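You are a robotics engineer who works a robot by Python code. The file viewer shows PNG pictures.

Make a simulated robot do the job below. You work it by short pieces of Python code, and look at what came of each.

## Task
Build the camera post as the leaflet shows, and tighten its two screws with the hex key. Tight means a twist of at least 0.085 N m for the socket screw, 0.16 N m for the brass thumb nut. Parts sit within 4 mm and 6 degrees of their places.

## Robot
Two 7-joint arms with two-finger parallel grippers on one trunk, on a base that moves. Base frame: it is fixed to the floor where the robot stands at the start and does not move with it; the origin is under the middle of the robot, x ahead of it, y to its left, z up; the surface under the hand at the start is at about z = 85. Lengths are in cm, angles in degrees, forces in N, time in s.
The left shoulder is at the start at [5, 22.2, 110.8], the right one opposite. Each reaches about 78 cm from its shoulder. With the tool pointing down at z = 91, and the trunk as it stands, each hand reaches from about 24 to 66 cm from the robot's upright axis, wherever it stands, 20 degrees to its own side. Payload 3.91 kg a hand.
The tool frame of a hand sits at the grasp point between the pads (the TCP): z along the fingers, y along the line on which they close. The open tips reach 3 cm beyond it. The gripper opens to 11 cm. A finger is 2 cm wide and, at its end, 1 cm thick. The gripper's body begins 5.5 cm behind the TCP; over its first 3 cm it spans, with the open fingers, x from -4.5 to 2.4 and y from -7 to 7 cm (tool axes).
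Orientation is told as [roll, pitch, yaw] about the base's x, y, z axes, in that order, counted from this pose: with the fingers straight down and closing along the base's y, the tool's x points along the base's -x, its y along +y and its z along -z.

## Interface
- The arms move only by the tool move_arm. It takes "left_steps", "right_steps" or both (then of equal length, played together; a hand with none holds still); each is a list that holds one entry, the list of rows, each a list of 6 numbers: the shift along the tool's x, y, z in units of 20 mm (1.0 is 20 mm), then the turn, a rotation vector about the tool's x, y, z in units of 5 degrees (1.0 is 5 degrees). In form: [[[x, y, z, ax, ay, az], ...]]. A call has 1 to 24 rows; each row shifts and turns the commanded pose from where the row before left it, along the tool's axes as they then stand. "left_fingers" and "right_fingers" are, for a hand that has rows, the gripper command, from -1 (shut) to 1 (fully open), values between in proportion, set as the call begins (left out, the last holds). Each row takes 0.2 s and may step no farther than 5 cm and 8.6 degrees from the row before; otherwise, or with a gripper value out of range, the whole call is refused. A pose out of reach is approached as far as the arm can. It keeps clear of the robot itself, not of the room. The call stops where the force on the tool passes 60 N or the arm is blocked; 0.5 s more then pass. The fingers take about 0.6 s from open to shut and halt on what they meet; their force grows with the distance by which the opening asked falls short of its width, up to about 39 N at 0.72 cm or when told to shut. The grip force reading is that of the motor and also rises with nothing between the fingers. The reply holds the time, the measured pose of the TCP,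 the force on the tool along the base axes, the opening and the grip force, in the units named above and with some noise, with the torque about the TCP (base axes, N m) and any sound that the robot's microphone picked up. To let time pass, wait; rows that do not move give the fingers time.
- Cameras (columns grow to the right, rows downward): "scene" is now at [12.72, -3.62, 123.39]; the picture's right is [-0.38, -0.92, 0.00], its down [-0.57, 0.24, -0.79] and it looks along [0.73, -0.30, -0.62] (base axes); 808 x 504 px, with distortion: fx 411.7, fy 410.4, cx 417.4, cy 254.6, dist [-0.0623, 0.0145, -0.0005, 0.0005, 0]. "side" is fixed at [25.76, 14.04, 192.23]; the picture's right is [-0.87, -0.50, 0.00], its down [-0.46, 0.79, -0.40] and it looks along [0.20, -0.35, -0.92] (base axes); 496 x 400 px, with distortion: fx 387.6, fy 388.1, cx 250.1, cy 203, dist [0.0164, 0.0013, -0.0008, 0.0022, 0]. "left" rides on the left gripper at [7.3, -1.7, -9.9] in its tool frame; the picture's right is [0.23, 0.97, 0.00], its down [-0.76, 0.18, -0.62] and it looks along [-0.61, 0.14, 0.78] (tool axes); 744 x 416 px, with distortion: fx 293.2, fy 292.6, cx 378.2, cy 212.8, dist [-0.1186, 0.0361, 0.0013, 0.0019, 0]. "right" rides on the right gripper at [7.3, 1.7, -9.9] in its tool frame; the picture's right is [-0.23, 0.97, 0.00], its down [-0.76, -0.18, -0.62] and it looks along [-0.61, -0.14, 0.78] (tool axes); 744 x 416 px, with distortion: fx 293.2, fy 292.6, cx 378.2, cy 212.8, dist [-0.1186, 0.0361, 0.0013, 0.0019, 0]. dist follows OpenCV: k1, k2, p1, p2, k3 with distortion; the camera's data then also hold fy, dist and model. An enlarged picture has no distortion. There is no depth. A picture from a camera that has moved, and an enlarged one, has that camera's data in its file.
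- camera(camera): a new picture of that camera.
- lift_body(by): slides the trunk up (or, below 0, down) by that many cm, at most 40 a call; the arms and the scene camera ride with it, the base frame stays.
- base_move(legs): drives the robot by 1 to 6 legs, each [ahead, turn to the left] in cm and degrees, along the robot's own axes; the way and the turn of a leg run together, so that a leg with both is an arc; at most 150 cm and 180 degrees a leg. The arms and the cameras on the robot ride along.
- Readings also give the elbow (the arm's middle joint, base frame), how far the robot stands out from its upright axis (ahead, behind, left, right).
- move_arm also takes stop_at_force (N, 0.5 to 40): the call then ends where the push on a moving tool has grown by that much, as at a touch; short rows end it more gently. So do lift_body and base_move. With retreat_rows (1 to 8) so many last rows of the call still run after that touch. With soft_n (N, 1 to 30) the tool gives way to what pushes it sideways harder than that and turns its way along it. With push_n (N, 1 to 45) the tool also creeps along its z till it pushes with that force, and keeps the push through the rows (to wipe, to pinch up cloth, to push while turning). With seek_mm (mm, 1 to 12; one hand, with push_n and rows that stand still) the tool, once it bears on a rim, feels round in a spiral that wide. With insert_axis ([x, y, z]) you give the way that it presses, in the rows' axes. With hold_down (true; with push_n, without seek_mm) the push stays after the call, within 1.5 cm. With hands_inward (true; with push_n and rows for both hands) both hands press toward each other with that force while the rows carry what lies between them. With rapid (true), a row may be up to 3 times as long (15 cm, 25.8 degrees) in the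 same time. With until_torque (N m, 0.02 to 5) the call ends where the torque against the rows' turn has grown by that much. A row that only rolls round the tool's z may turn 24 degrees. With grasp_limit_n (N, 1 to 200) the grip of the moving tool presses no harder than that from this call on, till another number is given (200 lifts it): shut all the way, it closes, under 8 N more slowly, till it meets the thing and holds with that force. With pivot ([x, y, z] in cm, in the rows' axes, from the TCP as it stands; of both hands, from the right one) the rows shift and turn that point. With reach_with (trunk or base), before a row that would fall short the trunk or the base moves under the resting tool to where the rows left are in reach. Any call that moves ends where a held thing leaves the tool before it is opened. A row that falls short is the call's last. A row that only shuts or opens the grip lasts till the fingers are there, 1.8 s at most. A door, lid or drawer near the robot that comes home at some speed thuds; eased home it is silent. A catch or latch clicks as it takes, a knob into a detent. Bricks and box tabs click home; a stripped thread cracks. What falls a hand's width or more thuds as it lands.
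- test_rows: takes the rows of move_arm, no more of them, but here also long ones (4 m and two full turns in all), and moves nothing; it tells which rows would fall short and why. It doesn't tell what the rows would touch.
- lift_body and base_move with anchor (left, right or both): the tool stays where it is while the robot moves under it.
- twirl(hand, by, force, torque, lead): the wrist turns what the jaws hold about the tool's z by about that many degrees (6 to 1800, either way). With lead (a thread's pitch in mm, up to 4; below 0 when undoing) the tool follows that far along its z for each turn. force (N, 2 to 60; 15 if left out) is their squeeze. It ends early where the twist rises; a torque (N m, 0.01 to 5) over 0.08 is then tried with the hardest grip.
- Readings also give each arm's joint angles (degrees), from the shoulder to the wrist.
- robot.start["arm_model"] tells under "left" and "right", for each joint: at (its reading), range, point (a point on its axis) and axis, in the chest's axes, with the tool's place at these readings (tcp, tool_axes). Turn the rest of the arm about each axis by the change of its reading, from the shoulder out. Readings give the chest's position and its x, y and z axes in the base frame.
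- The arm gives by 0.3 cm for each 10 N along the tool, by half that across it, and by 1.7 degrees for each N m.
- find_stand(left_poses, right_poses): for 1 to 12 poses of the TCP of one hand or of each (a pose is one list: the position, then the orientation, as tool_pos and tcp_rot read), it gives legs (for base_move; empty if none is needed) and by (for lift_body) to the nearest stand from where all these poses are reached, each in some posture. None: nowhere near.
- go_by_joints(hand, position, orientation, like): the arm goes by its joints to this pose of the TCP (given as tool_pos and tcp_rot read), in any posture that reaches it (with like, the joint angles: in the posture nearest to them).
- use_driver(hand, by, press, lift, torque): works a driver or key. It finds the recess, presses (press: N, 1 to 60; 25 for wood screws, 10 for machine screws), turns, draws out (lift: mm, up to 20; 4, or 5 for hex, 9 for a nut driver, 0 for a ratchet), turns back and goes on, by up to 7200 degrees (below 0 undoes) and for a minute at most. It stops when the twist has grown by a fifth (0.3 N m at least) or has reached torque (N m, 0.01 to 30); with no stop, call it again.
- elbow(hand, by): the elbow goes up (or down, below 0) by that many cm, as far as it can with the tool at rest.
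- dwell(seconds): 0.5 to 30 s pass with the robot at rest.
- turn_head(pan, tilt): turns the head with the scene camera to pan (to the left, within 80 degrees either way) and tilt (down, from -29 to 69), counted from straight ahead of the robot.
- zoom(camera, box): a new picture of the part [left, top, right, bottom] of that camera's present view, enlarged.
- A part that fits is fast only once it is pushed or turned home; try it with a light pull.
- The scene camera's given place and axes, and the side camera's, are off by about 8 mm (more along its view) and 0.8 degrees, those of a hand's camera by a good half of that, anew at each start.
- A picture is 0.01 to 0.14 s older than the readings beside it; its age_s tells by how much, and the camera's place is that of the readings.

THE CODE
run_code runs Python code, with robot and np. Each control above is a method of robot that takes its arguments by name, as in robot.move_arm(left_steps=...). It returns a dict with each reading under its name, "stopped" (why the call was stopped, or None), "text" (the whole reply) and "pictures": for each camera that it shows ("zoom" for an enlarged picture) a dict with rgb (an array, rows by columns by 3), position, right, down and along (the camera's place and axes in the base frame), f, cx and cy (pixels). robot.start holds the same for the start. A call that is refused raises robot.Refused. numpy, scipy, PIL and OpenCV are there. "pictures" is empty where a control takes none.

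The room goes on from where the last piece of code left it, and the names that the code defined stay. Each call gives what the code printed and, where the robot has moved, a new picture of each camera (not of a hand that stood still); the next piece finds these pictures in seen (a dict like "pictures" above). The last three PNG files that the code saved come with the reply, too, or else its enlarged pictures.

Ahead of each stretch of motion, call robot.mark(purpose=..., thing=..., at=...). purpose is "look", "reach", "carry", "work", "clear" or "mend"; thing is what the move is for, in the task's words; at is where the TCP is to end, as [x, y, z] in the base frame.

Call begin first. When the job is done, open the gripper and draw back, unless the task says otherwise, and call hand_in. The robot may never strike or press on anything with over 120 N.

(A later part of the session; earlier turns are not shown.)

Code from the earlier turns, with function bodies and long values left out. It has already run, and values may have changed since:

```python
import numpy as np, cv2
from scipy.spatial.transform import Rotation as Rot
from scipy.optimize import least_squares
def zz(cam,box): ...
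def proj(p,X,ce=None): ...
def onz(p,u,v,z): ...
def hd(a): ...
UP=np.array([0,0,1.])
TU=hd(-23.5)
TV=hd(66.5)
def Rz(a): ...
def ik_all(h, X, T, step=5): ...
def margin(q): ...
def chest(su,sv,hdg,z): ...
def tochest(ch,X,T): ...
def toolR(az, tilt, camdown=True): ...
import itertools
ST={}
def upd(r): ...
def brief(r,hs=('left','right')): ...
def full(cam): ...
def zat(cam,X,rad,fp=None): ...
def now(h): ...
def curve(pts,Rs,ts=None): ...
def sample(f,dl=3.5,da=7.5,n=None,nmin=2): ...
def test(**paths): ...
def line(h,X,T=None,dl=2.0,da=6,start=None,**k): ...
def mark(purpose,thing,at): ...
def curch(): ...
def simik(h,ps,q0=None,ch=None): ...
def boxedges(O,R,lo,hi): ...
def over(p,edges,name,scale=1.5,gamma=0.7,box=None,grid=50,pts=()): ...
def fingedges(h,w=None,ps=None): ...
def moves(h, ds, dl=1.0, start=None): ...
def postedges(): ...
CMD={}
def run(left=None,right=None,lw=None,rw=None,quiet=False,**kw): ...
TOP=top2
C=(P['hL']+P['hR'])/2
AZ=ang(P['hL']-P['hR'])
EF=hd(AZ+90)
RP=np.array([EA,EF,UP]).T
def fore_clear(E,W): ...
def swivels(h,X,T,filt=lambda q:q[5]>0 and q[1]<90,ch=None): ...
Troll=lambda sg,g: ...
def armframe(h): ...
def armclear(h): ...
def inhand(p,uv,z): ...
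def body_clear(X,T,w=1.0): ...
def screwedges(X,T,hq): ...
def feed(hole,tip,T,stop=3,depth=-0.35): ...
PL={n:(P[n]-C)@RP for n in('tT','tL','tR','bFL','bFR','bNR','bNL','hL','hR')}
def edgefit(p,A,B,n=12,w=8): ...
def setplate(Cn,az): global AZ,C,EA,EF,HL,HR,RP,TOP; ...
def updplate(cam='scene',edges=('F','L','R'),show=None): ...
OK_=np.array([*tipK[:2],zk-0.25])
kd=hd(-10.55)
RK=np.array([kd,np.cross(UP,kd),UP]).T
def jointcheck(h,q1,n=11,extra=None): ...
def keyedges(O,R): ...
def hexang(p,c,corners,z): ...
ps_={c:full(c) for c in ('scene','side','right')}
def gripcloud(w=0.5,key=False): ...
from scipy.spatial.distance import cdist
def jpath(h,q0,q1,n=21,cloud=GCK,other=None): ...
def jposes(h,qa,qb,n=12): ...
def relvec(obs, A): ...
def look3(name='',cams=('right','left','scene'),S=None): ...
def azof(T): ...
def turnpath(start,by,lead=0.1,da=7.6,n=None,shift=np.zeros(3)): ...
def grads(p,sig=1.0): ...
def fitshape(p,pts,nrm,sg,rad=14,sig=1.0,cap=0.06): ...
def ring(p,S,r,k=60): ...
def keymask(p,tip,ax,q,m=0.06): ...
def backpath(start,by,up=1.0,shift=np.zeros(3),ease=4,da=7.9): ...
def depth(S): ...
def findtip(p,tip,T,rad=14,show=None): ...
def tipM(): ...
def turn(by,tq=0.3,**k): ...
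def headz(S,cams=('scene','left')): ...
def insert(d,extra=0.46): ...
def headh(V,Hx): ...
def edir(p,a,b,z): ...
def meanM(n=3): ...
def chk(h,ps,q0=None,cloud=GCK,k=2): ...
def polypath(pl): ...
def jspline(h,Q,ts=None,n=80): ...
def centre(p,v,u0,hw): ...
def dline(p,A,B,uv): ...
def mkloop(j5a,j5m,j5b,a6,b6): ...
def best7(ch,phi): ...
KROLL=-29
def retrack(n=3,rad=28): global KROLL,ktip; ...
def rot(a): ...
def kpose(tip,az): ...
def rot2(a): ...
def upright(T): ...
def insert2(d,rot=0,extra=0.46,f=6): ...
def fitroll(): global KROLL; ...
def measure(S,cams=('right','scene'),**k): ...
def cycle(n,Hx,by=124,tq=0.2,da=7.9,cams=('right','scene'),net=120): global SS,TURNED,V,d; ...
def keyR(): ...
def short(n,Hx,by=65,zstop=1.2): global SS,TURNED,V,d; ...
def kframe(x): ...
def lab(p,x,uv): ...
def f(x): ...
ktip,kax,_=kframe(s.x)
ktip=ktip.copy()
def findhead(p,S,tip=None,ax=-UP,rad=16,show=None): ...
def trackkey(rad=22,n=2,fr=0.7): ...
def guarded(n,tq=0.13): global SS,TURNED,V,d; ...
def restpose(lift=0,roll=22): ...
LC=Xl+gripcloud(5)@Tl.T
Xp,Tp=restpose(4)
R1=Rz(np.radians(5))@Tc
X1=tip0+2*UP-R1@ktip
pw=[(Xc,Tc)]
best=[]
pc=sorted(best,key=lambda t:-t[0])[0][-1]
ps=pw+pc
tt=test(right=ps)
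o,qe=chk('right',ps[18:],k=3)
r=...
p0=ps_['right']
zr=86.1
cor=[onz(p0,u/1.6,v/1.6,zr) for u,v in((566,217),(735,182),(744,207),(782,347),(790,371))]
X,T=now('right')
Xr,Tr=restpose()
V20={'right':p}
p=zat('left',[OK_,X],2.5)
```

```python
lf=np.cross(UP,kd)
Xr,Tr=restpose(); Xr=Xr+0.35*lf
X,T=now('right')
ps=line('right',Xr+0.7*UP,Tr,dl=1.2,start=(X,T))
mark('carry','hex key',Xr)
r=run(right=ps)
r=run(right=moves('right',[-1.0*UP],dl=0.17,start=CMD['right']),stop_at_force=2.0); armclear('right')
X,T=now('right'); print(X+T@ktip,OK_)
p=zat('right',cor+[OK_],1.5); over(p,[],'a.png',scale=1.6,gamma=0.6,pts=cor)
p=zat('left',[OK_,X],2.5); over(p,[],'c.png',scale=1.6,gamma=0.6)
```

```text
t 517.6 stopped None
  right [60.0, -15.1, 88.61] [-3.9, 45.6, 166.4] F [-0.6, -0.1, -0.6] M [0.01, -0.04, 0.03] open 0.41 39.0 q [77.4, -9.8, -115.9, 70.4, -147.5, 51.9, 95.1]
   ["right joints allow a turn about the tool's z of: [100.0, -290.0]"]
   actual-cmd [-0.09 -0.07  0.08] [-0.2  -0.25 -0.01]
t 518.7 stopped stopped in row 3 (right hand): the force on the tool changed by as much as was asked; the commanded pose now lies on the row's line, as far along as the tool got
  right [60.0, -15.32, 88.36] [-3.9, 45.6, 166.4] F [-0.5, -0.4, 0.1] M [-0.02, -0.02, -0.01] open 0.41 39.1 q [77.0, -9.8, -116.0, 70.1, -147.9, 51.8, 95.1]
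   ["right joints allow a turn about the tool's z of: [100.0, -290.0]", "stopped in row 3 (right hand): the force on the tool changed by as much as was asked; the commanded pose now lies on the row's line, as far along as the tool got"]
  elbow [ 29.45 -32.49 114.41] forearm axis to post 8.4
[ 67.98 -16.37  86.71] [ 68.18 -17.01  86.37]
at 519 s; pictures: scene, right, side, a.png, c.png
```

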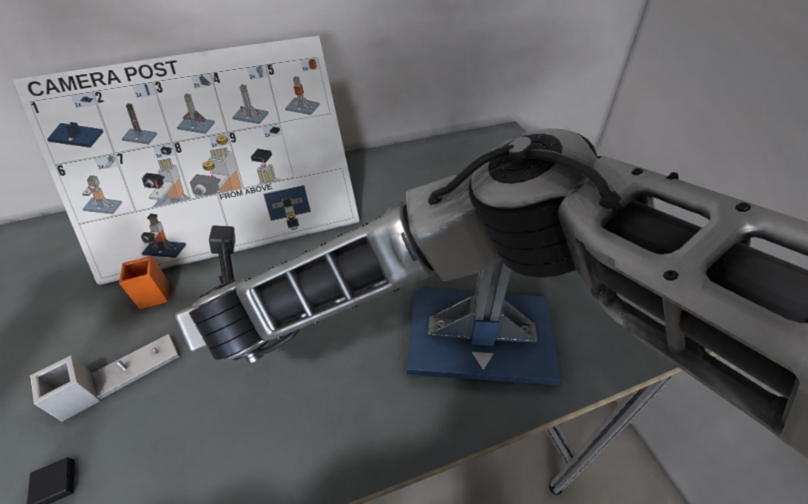

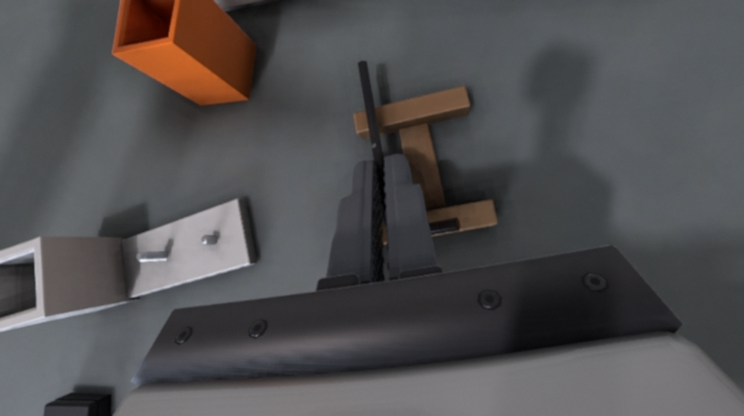

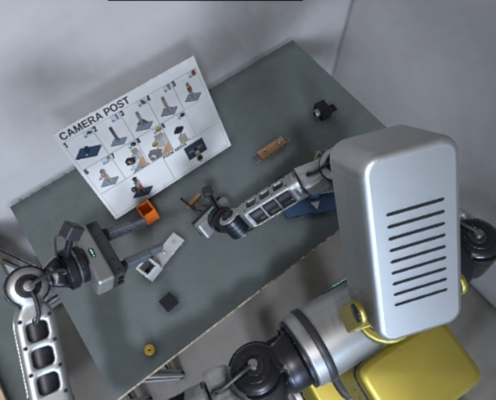

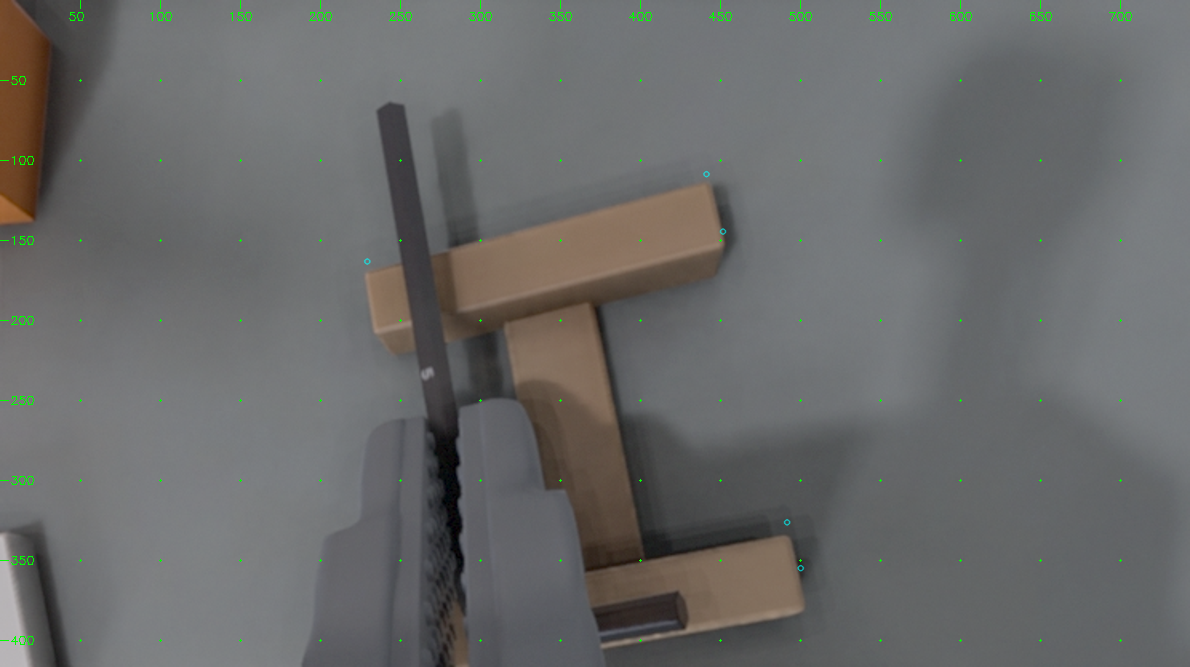

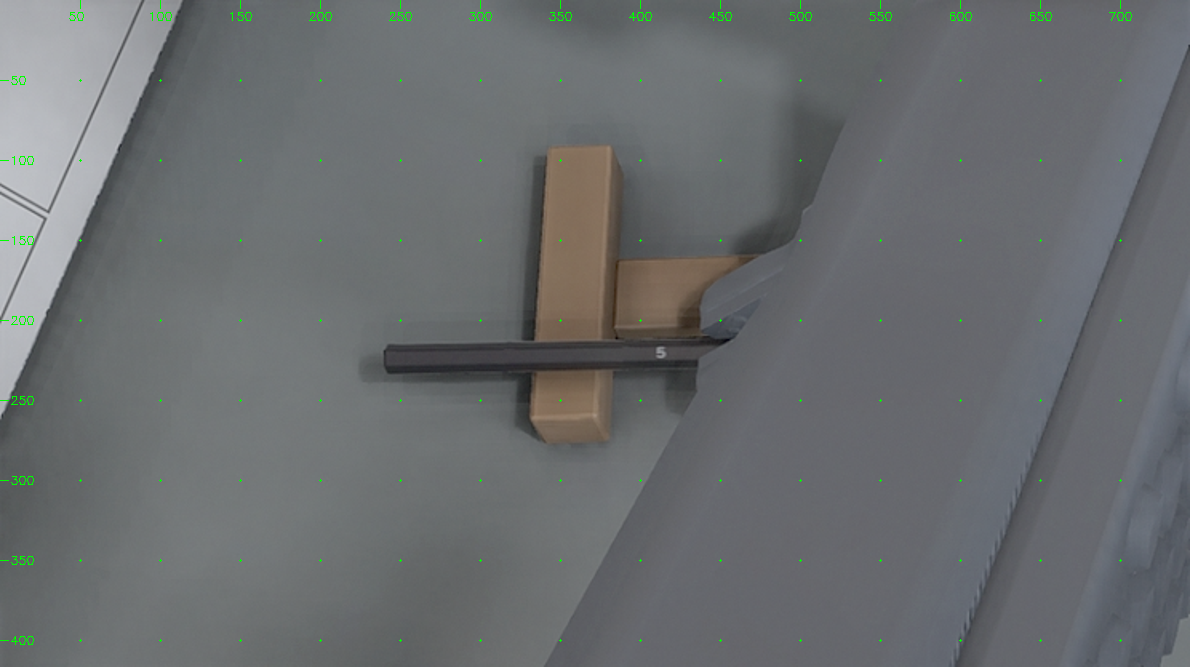

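```python
def V3(x,y,z): return np.array([x,y,z],float)
def posesL(opt):
    sa,aa,na=opt; P_=[]
    P_.append(('S1',V3(73.2,-7.8,90)+hd(156),toolR(156,58,False)))
    for z in(114,97): P_.append(('S2',np.r_[C[:2],z]+hd(sa),toolR(sa,58,False)))
    P_.append(('A1',V3(63.4,5.4,91.5),toolR(aa,0)))
    for z in(114.5,104.5): P_.append(('A2',np.r_[C[:2],z],toolR(aa-132.9,0)))
    P_.append(('N1',V3(51.6,22.4,88.3),toolR(0,0)))
    for a in(-36,36): P_.append(('N2',np.r_[(C+5.95*EF)[:2],103],toolR(na+a,0)))
    P_.append(('K1',V3(54.1,10.1,88.3),toolR(-14,0))); P_.append(('K2',np.r_[C[:2],112],toolR(-48.3,0)))
    return P_
PR=[('C1',V3(44.8,-65.6,89.3),toolR(239,0)),('C2',np.r_[(C+9.9*EF)[:2],106.5],toolR(311.7,0)),('C2',np.r_[(C+9.9*EF)[:2],103],toolR(311.7,0))]
def bm(h,ch,X,T,pos=True):
    m=[min(margin(q),(np.hypot(max(E[0]-8,0),max(abs(E[1])-12,0))-8)*3) for q,E,W in ik_all(h,*tochest(ch,X,T),step=15) if (q[5]>0 or not pos) and q[1]<100]
    return round(max(m)) if m else -99
print(curch()[0]@TU,curch()[0]@TV)
import time; t0=time.time(); res=[]
for u,v,hg,z in itertools.product((9,14,18),(1,-7,-14,-20),(-20,-32,-45),(121.6,112)):
    ch=chest(u,v,hg,z); mr=[bm('right',ch,X,T) for n,X,T in PR]
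    ml=[bm('left',ch,X,T) for n,X,T in posesL((41.7,-5.4,-48.3))]
    res.append((min(ml+mr),min(ml),u,v,hg,z,ml,mr))
print(time.time()-t0)
for r_ in sorted(res,key=lambda t:-t[0])[:8]: print(r_)
print()
for r_ in sorted(res,key=lambda t:-t[1])[:8]: print(r_)
print([r_ for r_ in res if r_[2:6]==(9,1,-32,121.6)],[r_ for r_ in res if r_[2:6]==(9,1,-45,121.6)])
```

```text
9.08972437325808 1.3897880479403977
12.177050352096558
(27, 27, 9, -20, -20, 121.6, [27, 49, 53, 38, 30, 32, 50, 31, 31, 43, 30], [39, 28, 27])
(26, 26, 9, -20, -20, 112, [31, 49, 50, 29, 26, 30, 38, 35, 35, 31, 28], [37, 34, 31])
(24, 25, 9, -20, -32, 112, [30, 41, 37, 33, 28, 33, 42, 25, 25, 32, 29], [31, 24, 24])
(24, 26, 14, -20, -20, 112, [27, 41, 37, 27, 28, 32, 39, 26, 26, 42, 32], [34, 26, 24])
(21, 21, 9, -20, -32, 121.6, [27, 37, 43, 43, 32, 35, 38, 21, 21, 50, 35], [22, 23, 23])
(20, 22, 14, -20, -20, 121.6, [24, 36, 43, 38, 32, 33, 49, 22, 22, 44, 32], [35, 20, 20])
(19, 19, 18, -20, -20, 112, [26, 31, 27, 27, 29, 33, 40, 19, 19, 32, 31], [28, 22, 19])
(18, 18, 9, -14, -20, 112, [18, 44, 45, 34, 19, 21, 35, 28, 28, 28, 19], [32, 24, 21])

(27, 27, 9, -20, -20, 121.6, [27, 49, 53, 38, 30, 32, 50, 31, 31, 43, 30], [39, 28, 27])
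(26, 26, 9, -20, -20, 112, [31, 49, 50, 29, 26, 30, 38, 35, 35, 31, 28], [37, 34, 31])
(24, 26, 14, -20, -20, 112, [27, 41, 37, 27, 28, 32, 39, 26, 26, 42, 32], [34, 26, 24])
(24, 25, 9, -20, -32, 112, [30, 41, 37, 33, 28, 33, 42, 25, 25, 32, 29], [31, 24, 24])
(20, 22, 14, -20, -20, 121.6, [24, 36, 43, 38, 32, 33, 49, 22, 22, 44, 32], [35, 20, 20])
(-99, 21, 9, -14, -45, 112, [21, 32, 28, 37, 24, 34, 43, 23, 23, 31, 26], [-99, 23, 23])
(21, 21, 9, -20, -32, 121.6, [27, 37, 43, 43, 32, 35, 38, 21, 21, 50, 35], [22, 23, 23])
(19, 19, 18, -20, -20, 112, [26, 31, 27, 27, 29, 33, 40, 19, 19, 32, 31], [28, 22, 19])
[(-99, -99, 9, 1, -32, 121.6, [-99, 36, 34, 42, 5, 6, 22, 12, 12, 24, 5], [-99, 14, 13])] [(-99, -99, 9, 1, -45, 121.6, [-99, 45, 52, 35, 22, 25, 19, 27, 27, 17, 24], [-99, 25, 25])]
at 519 s; pictures: none, as the robot has not moved
```

```python
GC=gripcloud(1.2)
X,T=CMD['right']; ch=curch()
Xpk=np.r_[(ch[0]+ch[1]@[40,-28,0])[:2],117]; Tpk=Rot.from_rotvec(ch[1][:,1]*np.radians(-25)).as_matrix()@toolR(-30.7-85,0)
for pts in ([X,X+[-1.5,0.3,5],X+[-10,0,36],Xpk+[12,16,8],Xpk],):
    ps=sample(curve(pts,[T,T,Tpk],[0,0.15,1]),4,7.8); o,qe=chk('right',ps,cloud=GC,k=2); print(len(ps),o.min(0),'to left',min(cdist(X_+GC@T_.T,LC).min() for X_,T_ in ps))
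print(test(right=ps))
```

```text
0 [  77  -10 -116   70 -148   52   96] err 0.0 tcp [ 60. -15.  88.] E [ 30. -32. 115.] post 21.9 fore 8.5 zmin 85.4
   2 [  85   -6 -113   82 -144   58   96] err 0.0 tcp [ 58. -15.  94.] E [ 29. -35. 118.] post 21.3 fore 10.2 zmin 90.7
   4 [  90   -1 -104   93 -137   71  104] err 0.0 tcp [ 56. -16. 101.] E [ 29. -37. 121.] post 20.2 fore 13.1 zmin 97.5
   6 [  95    4  -95  101 -129   82  113] err 0.0 tcp [ 53. -18. 107.] E [ 27. -39. 124.] post 18.7 fore 16.6 zmin 104.1
   8 [ 100   10  -87  108 -120   91  121] err 0.0 tcp [ 49. -21. 114.] E [ 25. -42. 127.] post 16.9 fore 20.1 zmin 110.0
   10 [ 106   20  -82  114 -108   95  131] err 0.0 tcp [ 45. -25. 118.] E [ 21. -45. 130.] post 15.6 fore 24.3 zmin 114.6
   12 [111  33 -82 119 -99  95 138] err 0.0 tcp [ 41. -31. 121.] E [ 15. -49. 131.] post 11.6 fore 27.8 zmin 116.9
   14 [113  47 -83 123 -93  94 142] err 0.0 tcp [ 36. -37. 121.] E [  8. -52. 131.] post 9.2 fore 29.3 zmin 116.9
   16 [113  62 -85 126 -91  92 141] err 0.0 tcp [ 32. -43. 119.] E [  1. -53. 128.] post 8.4 fore 29.3 zmin 115.3
   18 [111  72 -86 126 -91  91 138] err 0.0 tcp [ 29. -47. 117.] E [ -4. -53. 126.] post 10.2 fore 29.1 zmin 113.5
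19 [ 8.37  8.53 85.4   0.  ] to left 15.82095443529927
every row is in reach
at 519 s; pictures: scene, side
```

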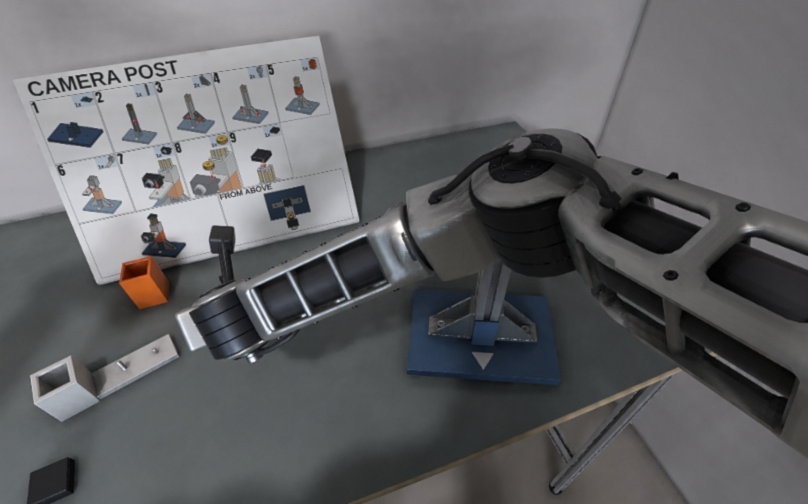

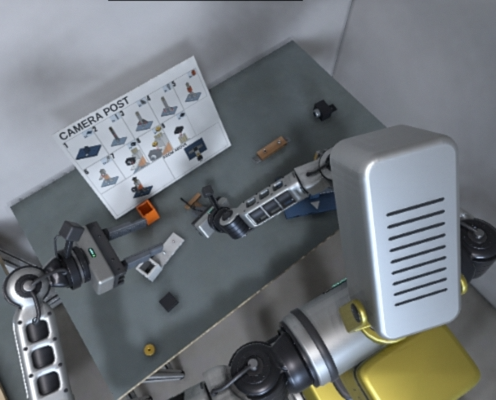

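```python
mark('clear','hex key',Xpk)
r=run(right=[[0.]*6]*3,rw=1.2,quiet=True); print(ST['right_opening'],ST['right_wrist_force'])
p=zat('right',cor+[OK_],1.5); over(p,[],'a.png',scale=1.2,gamma=0.6,pts=cor)
if ST['right_opening']>0.9:
    r=run(right=ps,rw=1.2); armclear('right')
p=zat('scene',cor+[OK_],2); over(p,keyedges(OK_,RK),'b.png',scale=1.4,gamma=0.7)
updplate()
```

```text
1.22 [-0.6, 0.6, 0.4]
t 523.7 stopped None
  right [28.83, -47.3, 116.99] [-25.0, 2.0, 63.7] F [0.2, -0.4, -0.9] M [-0.01, 0.0, -0.02] open 1.22 0.1 q [98.1, 71.6, -71.0, 125.3, -92.6, 95.4, 137.7]
   ["right joints allow a turn about the tool's z of: [30.0, -310.0]"]
   actual-cmd [-0.32 -0.24  0.05] [-0.02 -0.08 -0.24]
  elbow [ -2.88 -53.54 123.83] forearm axis to post 29.2
plate shift [0.01 0.   0.07] tri res [ 0.19 -0.42  0.06 -0.2  -0.1  -0.05] edge med 0.7143904254217348
at 524 s; pictures: scene, right, side, a.png, b.png
```

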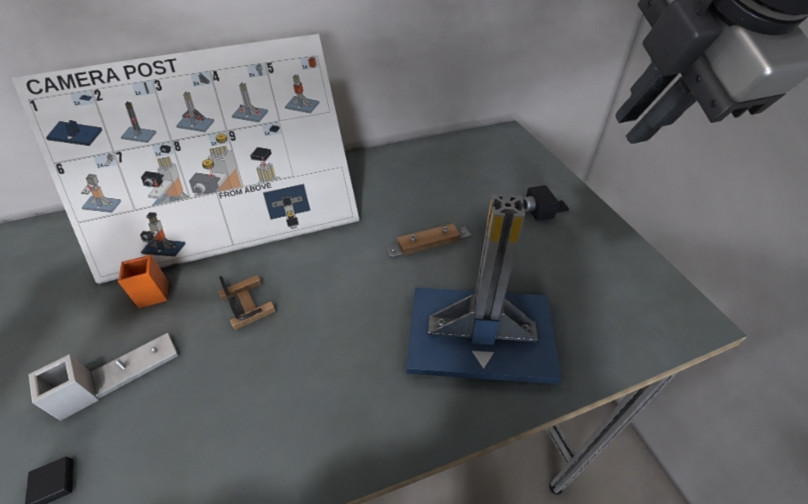

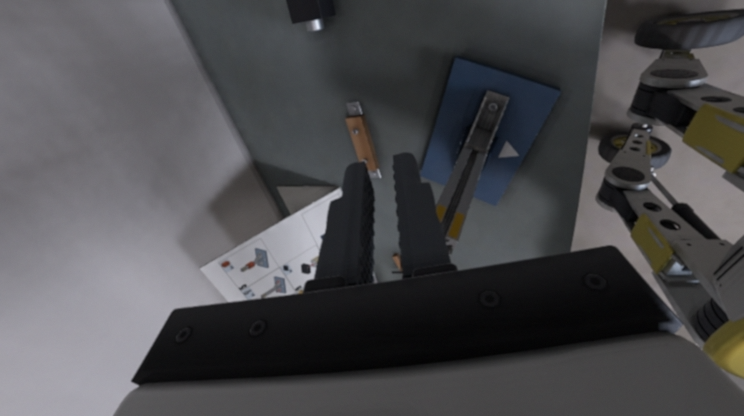

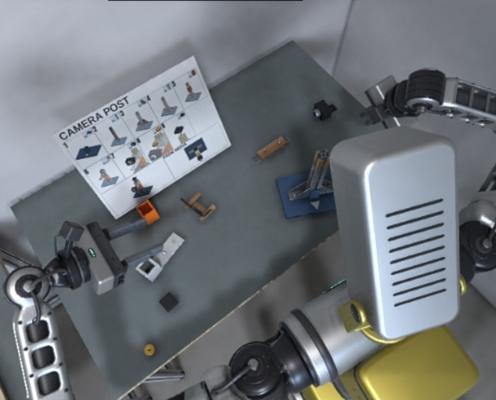

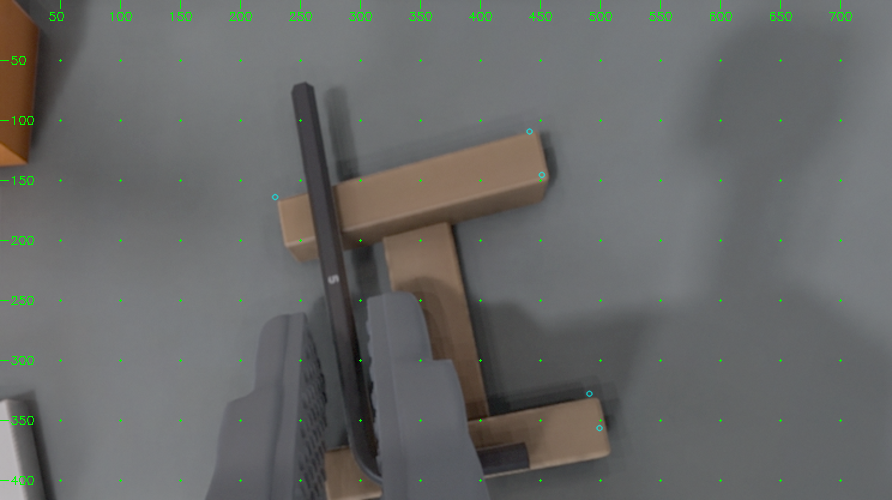

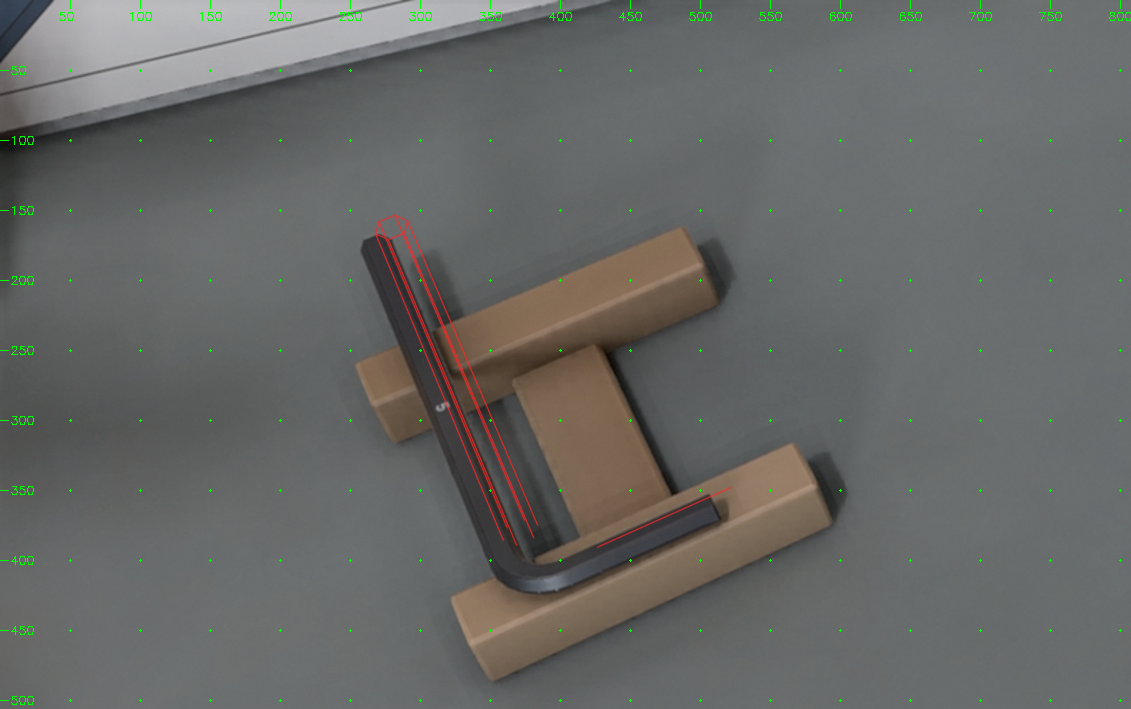

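```python
W1={}
W1['sl']=zat('scene',[V3(73.2,-7.8,88)],4); W1['arm']=zat('scene',[V3(63.4,5.4,88),V3(62.3,-6.5,85.5)],4); W1['cap']=zat('scene',[V3(54.1,10.1,85.5)],3); W1['cam']=zat('scene',[V3(44.3,-66.6,86.5)],4)
W1['sl_s']=zat('side',[V3(73.2,-7.8,88)],4); W1['nut_s']=zat('side',[V3(51.6,22.4,86)],3); W1['cam_s']=zat('side',[V3(44.3,-66.6,86.5)],4); W1['cap_s']=zat('side',[V3(54.1,10.1,85.5)],3); W1['arm_s']=zat('side',[V3(63.4,5.4,88),V3(62.3,-6.5,85.5)],4)
W1['cam_r']=zat('right',[V3(44.3,-66.6,86.5)],4)
over(zz('scene',[50,125,260,215]),[],'a.png',scale=1.7,gamma=1,grid=0)
over(zz('scene',[110,170,340,275]),[],'b.png',scale=1.7,gamma=1,grid=0)
over(W1['sl'],[],'c.png',scale=1.5,gamma=0.7,grid=20)
```

```text
at 524 s; pictures: a.png, b.png, c.png
```

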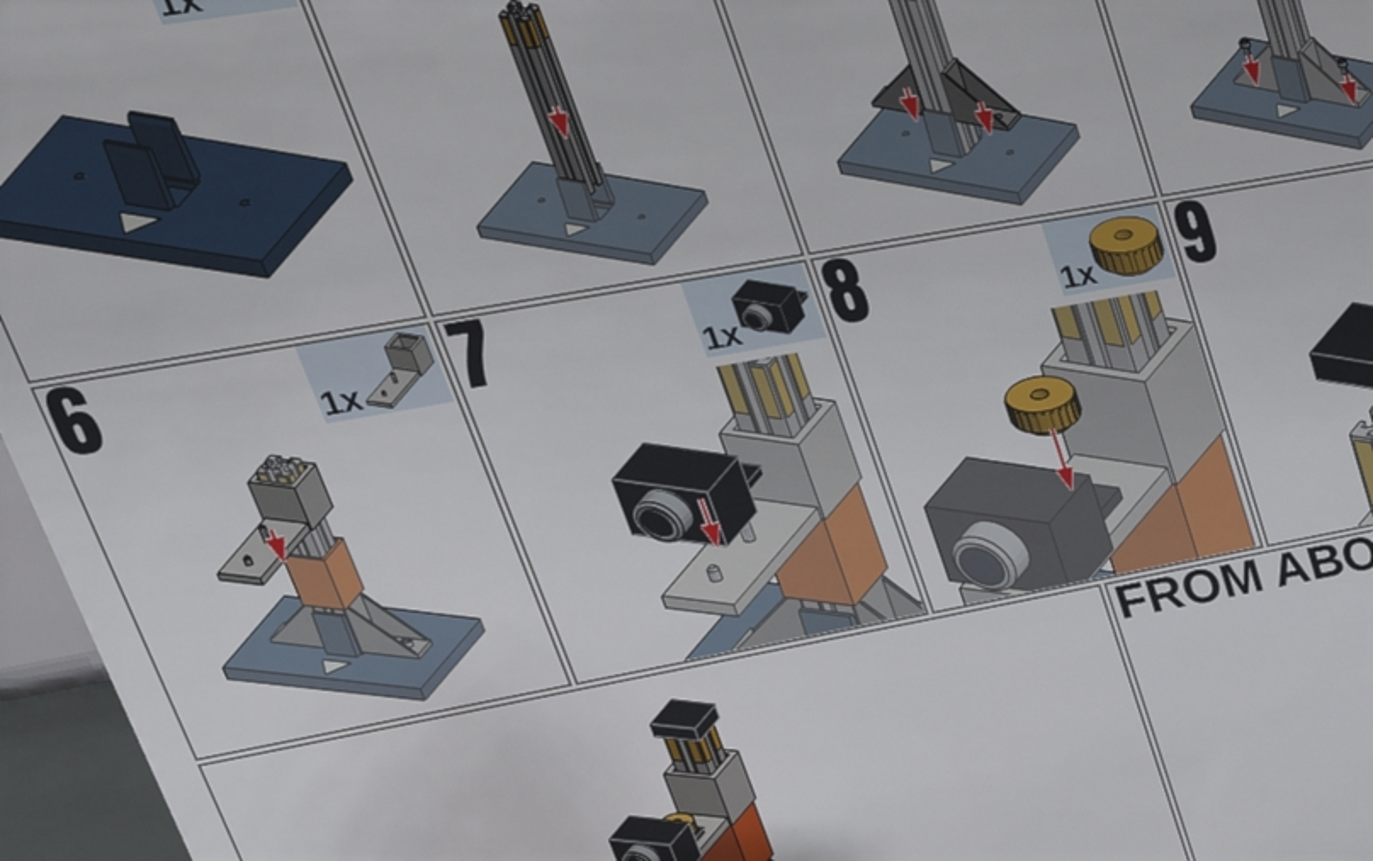

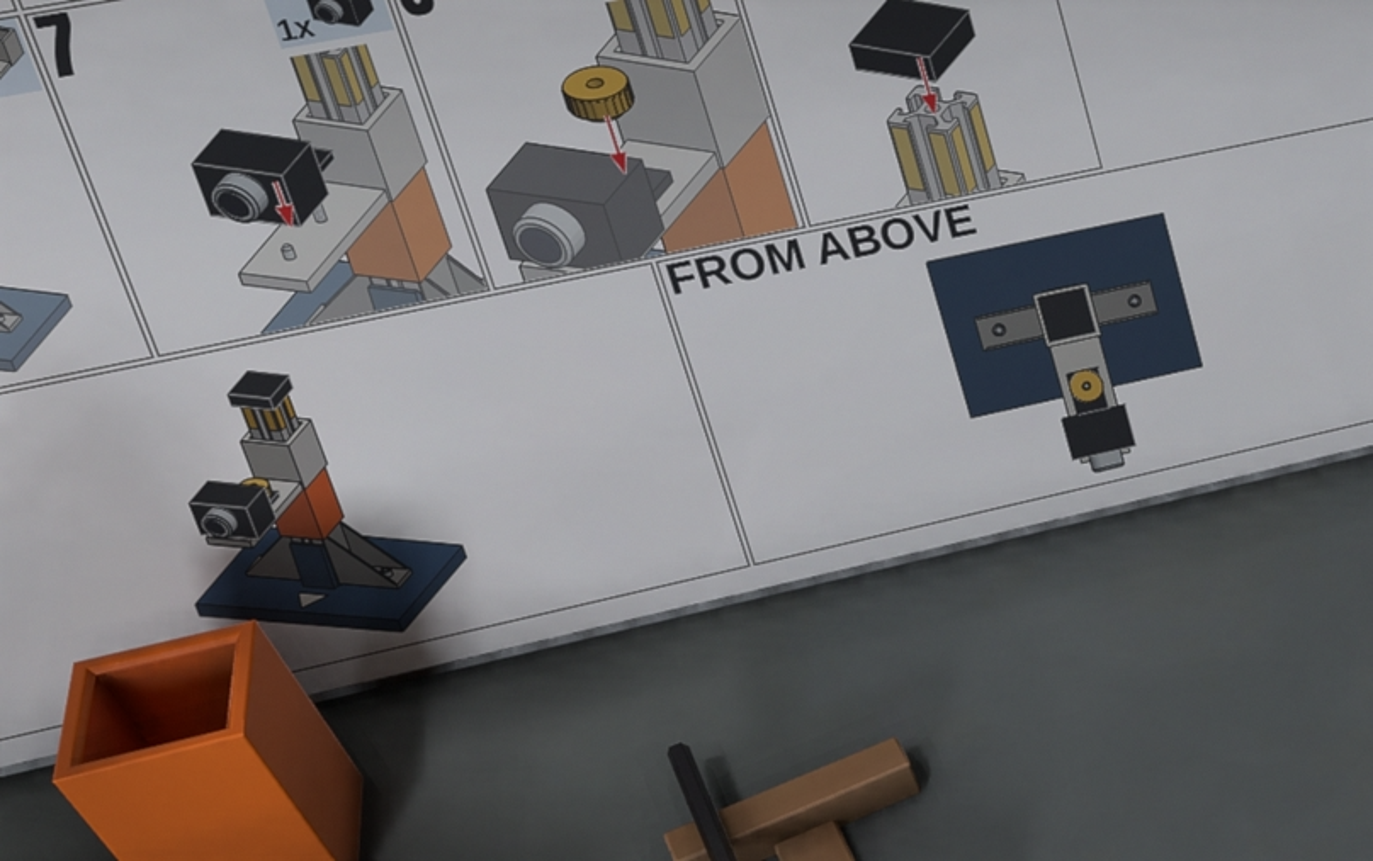

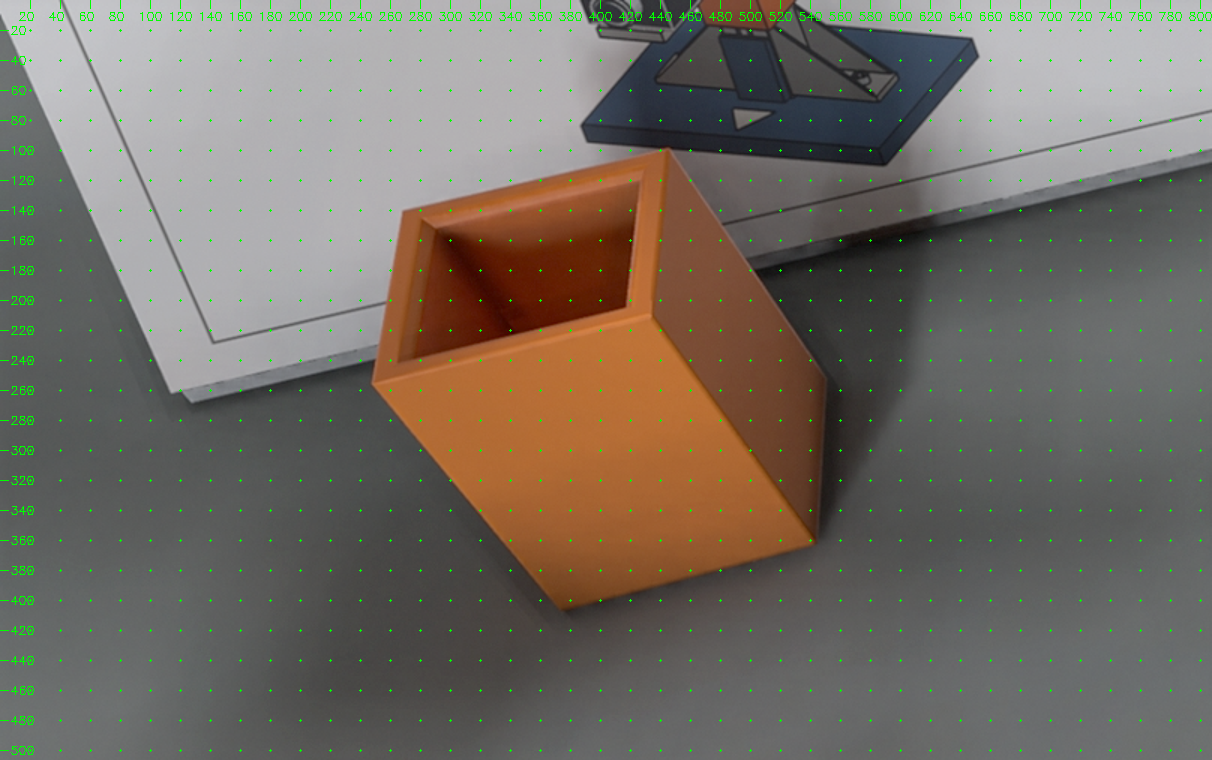

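```python
ZT=84.95
def fitbox(obs,x0,z0=ZT,free=(0,1,2,3,4,5),prior=None):
    # obs: (picture,(sx,sy,sz),uv) with sx,sy in -1/1 and sz in 0/1; x = cx,cy,yaw,w1,w2,h
    x0=np.array(x0,float)
    def full_(y): x=x0.copy(); x[list(free)]=y; return x
    def f(y):
        x=full_(y); R=Rz(np.radians(x[2])); return np.concatenate([proj(p,V3(x[0],x[1],z0)+R@[s[0]*x[3]/2,s[1]*x[4]/2,s[2]*x[5]])-uv for p,s,uv in obs])
    s=least_squares(f,x0[list(free)]); x=full_(s.x); print(np.round(x,2),'res',np.round(s.fun,1)); return x
p=W1['sl']
SLV=fitbox([(p,(1,1,1),(268.5,140.5)),(p,(1,-1,1),(445.5,98)),(p,(-1,-1,1),(434.5,211)),(p,(-1,1,1),(248,255)),(p,(-1,1,0),(373,406)),(p,(-1,-1,0),(544,361)),(p,(1,-1,0),(551,252))],[73.2,-7.8,-24,4,4,6])
R=Rz(np.radians(SLV[2]))
for uv,dz in(((289,153),0.2),((426,120),0.2),((418,205),0),((281,144),0)): print((onz(p,*uv,ZT+SLV[5]-dz)-V3(*SLV[:2],0))@R)
def drive(legs,st):
    x,y,h=st; tr=[]
    for a,t in legs:
        for i in range(20):
            h+=t/40; x+=a/20*np.cos(np.radians(h)); y+=a/20*np.sin(np.radians(h)); h+=t/40; tr.append((x,y,h))
    return np.array(tr)
st=ST['robot x, y, heading']; print(st,ST['stands out'])
goal=np.r_[(9*TU-20.5*TV)[:2],-22]
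def f(x):
    legs=[(x[0],x[1]),(x[2],x[3]),(x[4],x[5])]; e=drive(legs,st)[-1]-goal; return np.r_[e*[10,10,5],np.array(x)*[.1,.06]*1 if False else np.array(x)*np.tile([.1,.08],3)]
s=least_squares(f,[-20,40,15,-60,10,30]); legs=s.x.reshape(3,2); tr=drive(legs,st); print(legs)
for t in tr[::5]: print(np.round([t[0]*TU[0]+t[1]*TU[1],t[0]*TV[0]+t[1]*TV[1],t[2]+23.5]),end=' ')
```

```text
[ 73.23  -7.75 -22.56   3.99   3.99   5.95] res [-0.  -0.4  0.7  0.8 -0.1 -1.1  0.   0.3  0.   0.2 -0.1  0.5 -0.7 -0.3]
[ 1.57  1.59 90.7 ]
[ 1.61 -1.48 90.7 ]
[-1.68 -1.62 90.9 ]
[ 1.74  1.69 90.9 ]
[8.74, -2.5, -30.7] [43.0, 29.3, 57.3, 56.5]
[[  9.07 -51.75]
 [ 36.52  28.52]
 [-34.57  31.94]]
[  9.   1. -10.] [ 12.   0. -23.] [ 14.  -1. -36.] [ 15.  -2. -49.] [ 17.  -5. -58.] [ 23. -13. -50.] [ 29. -19. -43.] [ 36. -25. -36.] [ 41. -28. -29.] [ 33. -25. -21.] [ 24. -22. -13.] [ 16. -21.  -5.]
at 524 s; pictures: none, as the robot has not moved
```

```python
pr=full('right'); psn=full('scene'); ch=curch(); print(robot.start.get('stands out'))
for uv in((690,28),(635,148),(655,35),(740,20),(602,148),(668,150)):
    w=onz(pr,*uv,8); print(uv,np.round((w-ch[0])@ch[1])[:2],'uv',np.round([w@TU,w@TV]))
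for uv,z in(((555,487),0),((668,380),78),((552,430),0),((572,455),0)):
    w=onz(psn,*uv,z); print(uv,np.round([w@TU,w@TV]))
over(zz('right',[520,0,744,260]),[],'a.png',scale=1.5,gamma=0.6,grid=0)
over(zz('scene',[500,330,760,504]),[],'b.png',scale=1.4,gamma=0.6,grid=0)
```

```text
[38.6, 29.3, 29.3, 53.5]
(690, 28) [ -3. -18.] uv [  3. -16.]
(635, 148) [-3. 19.] uv [ 8. 20.]
(655, 35) [  3. -17.] uv [ 10. -16.]
(740, 20) [-12. -18.] uv [ -5. -15.]
(602, 148) [ 7. 20.] uv [18. 20.]
(668, 150) [-13.  19.] uv [-1. 21.]
(555, 487) [ 38. -52.]
(668, 380) [ 35. -46.]
(552, 430) [ 53. -60.]
(572, 455) [ 44. -62.]
at 524 s; pictures: a.png, b.png
```

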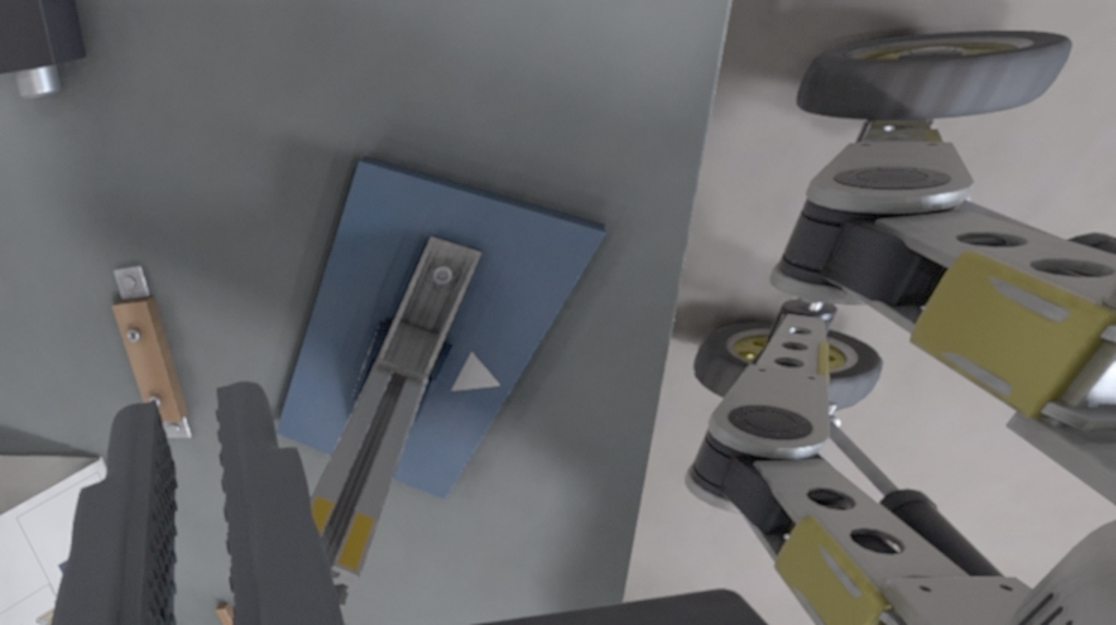

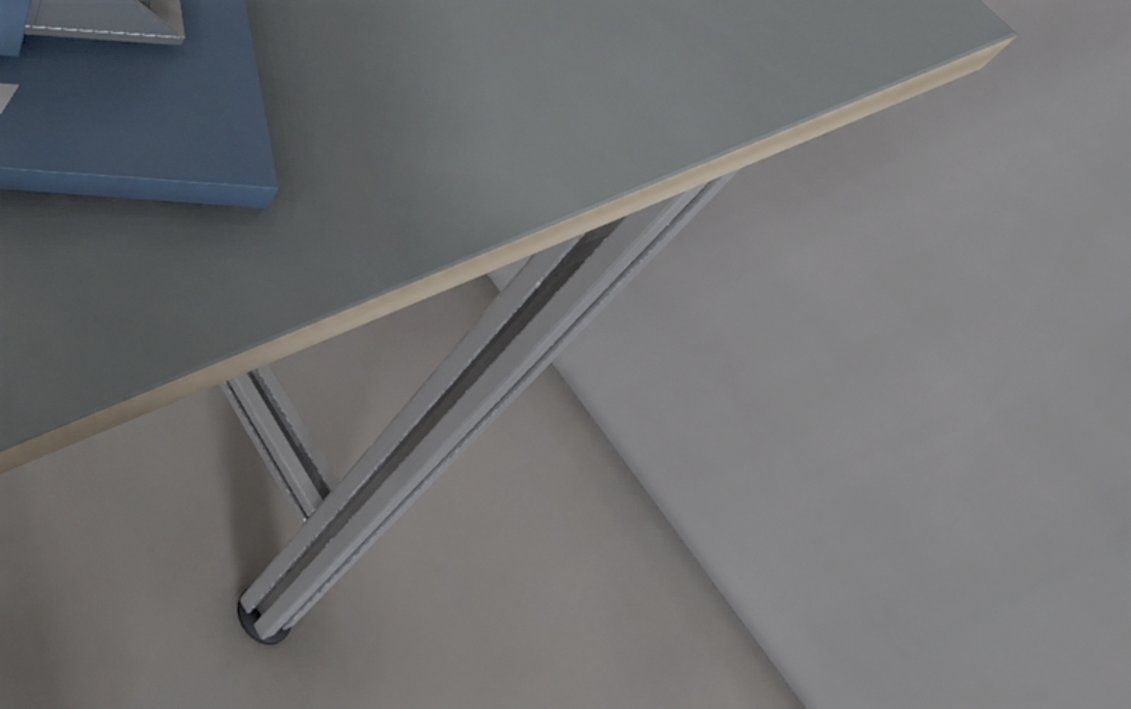

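```python
def f(x):
    legs=x.reshape(-1,2); tr=drive(legs,st); e=tr[-1]-goal; u=tr[:,0]*TU[0]+tr[:,1]*TU[1]
    return np.r_[e*[10,10,5],x*np.tile([.1,.07],len(legs)),np.maximum(u-9.5,0)]
for x0 in ([-15,45,-15,-60,25,25],[-10,40,-15,-40,12,-35,12,40]):
    s=least_squares(f,x0); legs=s.x.reshape(-1,2); tr=drive(legs,st); print(np.round(legs,1).tolist(),s.cost)
    print([np.round([t[0]*TU[0]+t[1]*TU[1],t[0]*TV[0]+t[1]*TV[1],t[2]+23.5]).tolist() for t in tr[4::5]])
```

```text
[[0.7, 68.6], [-39.8, -14.9], [25.6, -45.0]] 28.264772664810955
[[9.0, 1.0, 10.0], [9.0, 1.0, 27.0], [9.0, 1.0, 44.0], [10.0, 1.0, 61.0], [5.0, -7.0, 58.0], [-1.0, -15.0, 54.0], [-7.0, -23.0, 50.0], [-14.0, -31.0, 47.0], [-9.0, -26.0, 35.0], [-3.0, -23.0, 24.0], [3.0, -21.0, 13.0], [9.0, -20.0, 1.0]]
[[-24.2, -18.9], [12.0, -35.0], [25.7, 14.5], [-0.6, 48.1]] 17.021098491755282
[[3.0, 2.0, -12.0], [-3.0, 4.0, -17.0], [-9.0, 6.0, -21.0], [-14.0, 8.0, -26.0], [-12.0, 7.0, -35.0], [-9.0, 5.0, -44.0], [-7.0, 2.0, -52.0], [-6.0, -0.0, -61.0], [-2.0, -6.0, -57.0], [1.0, -11.0, -54.0], [5.0, -16.0, -50.0], [10.0, -21.0, -47.0], [9.0, -21.0, -35.0], [9.0, -21.0, -23.0], [9.0, -21.0, -11.0], [9.0, -20.0, 1.0]]
at 524 s; pictures: none, as the robot has not moved
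```

```python
s=least_squares(f,[-18,-40,30,0,0,48]); legs=s.x.reshape(-1,2); tr=drive(legs,st); print(np.round(legs,1).tolist(),s.cost)
print([np.round([t[0]*TU[0]+t[1]*TU[1],t[0]*TV[0]+t[1]*TV[1],t[2]+23.5]).tolist() for t in tr[4::5]])
assert (tr[:,0]*TU[0]+tr[:,1]*TU[1]).max()<11.5 and np.abs(legs[:,0]).sum()<75
mark('reach','orange sleeve',[72.3,-7.4,90])
r=upd(robot.base_move(legs=[[round(float(a),1),round(float(b),1)] for a,b in legs])); brief(r); print(ST['robot x, y, heading'],goal)
CMD['left']=now('left'); CMD['right']=now('right')
C0,AZ0=C.copy(),AZ
```

```text
[[-23.0, -45.4], [38.8, -12.7], [-0.7, 66.8]] 26.5817182889538
[[3.0, 2.0, -19.0], [-2.0, 5.0, -30.0], [-6.0, 8.0, -41.0], [-10.0, 12.0, -53.0], [-5.0, 4.0, -56.0], [1.0, -4.0, -59.0], [5.0, -12.0, -62.0], [10.0, -21.0, -65.0], [9.0, -21.0, -49.0], [9.0, -21.0, -32.0], [9.0, -21.0, -15.0], [9.0, -20.0, 1.0]]
t 531.2 stopped None
  left [44.7, -7.98, 124.15] [-0.2, 65.0, 74.3] F [0.3, -0.1, 0.7] M [0.01, 0.0, -0.01] open 5.0 0.0 q [67.5, 89.4, -47.0, 103.3, -26.1, 81.0, -62.9]
  right [27.43, -63.8, 117.12] [-24.6, 2.1, 73.1] F [0.1, -0.5, 0.4] M [-0.05, 0.01, 0.01] open 1.22 0.1 q [98.1, 71.3, -70.8, 124.9, -92.4, 95.7, 137.4]
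[0.28, -22.71, -21.8] [  0.08 -22.39 -22.  ]
at 531 s; pictures: scene, right, left, side
```

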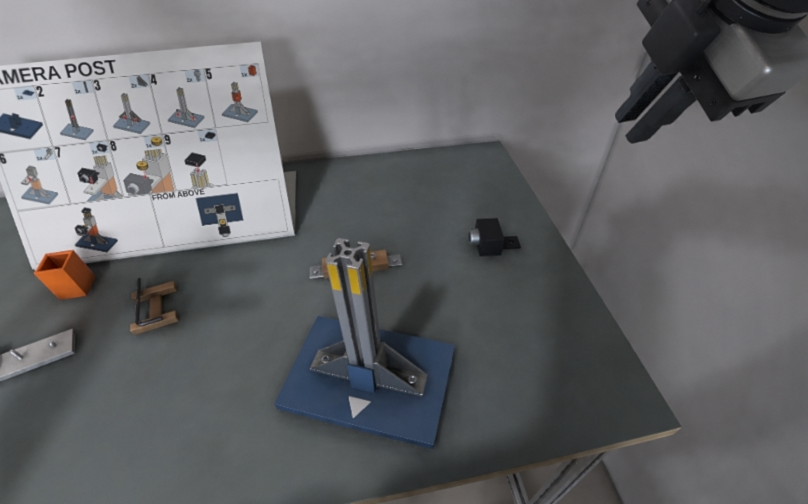

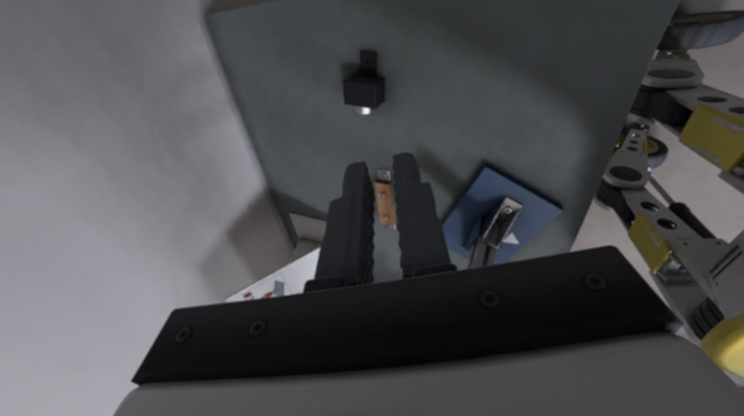

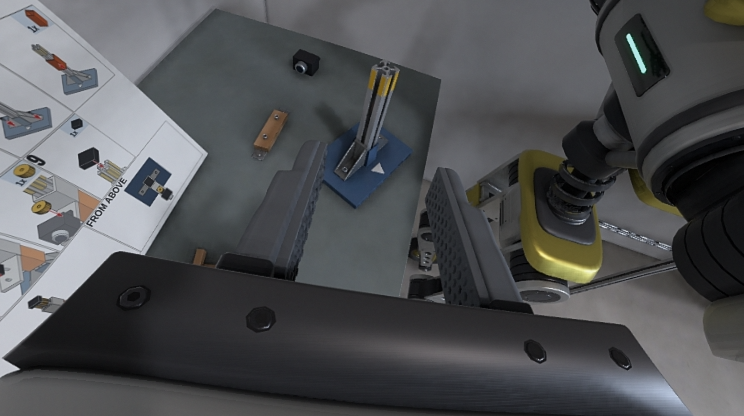

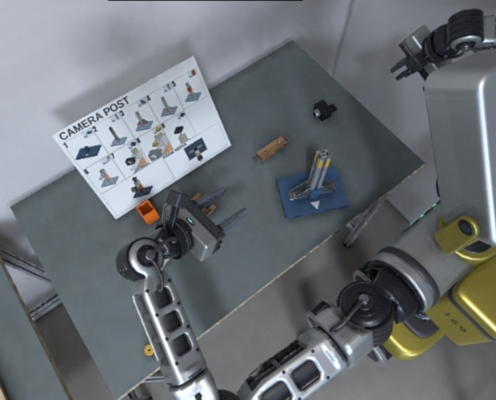

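```python
def sledges(x,z0=ZT): return boxedges(V3(x[0],x[1],z0),Rz(np.radians(x[2])),[-x[3]/2,-x[4]/2,0],[x[3]/2,x[4]/2,x[5]])
W2={}
W2['top']=zat('scene',[TOP],2.2); over(W2['top'],postedges(),'a.png',scale=1.3,gamma=0.7,grid=20)
W2['sl']=zat('scene',[V3(73.2,-7.8,88)],4); over(W2['sl'],sledges(SLV),'b.png',scale=1.3,gamma=0.7,grid=20)
W2['top_s']=zat('side',[TOP,C],3); over(W2['top_s'],postedges(),'c.png',scale=2,gamma=0.7,grid=20,pts=[C+RP@PL[n] for n in('tT','tL','tR','bFL','bFR','bNL','bNR')])
updplate(); print(C-C0,AZ-AZ0)
```

```text
plate shift [-0.02  0.03 -0.05] tri res [ 0.26 -0.09 -0.07 -0.12  0.03  0.04] edge med 0.8648748947915565
[-0.03  0.01  0.  ] -0.0481650278144059
at 531 s; pictures: a.png, b.png, c.png
```

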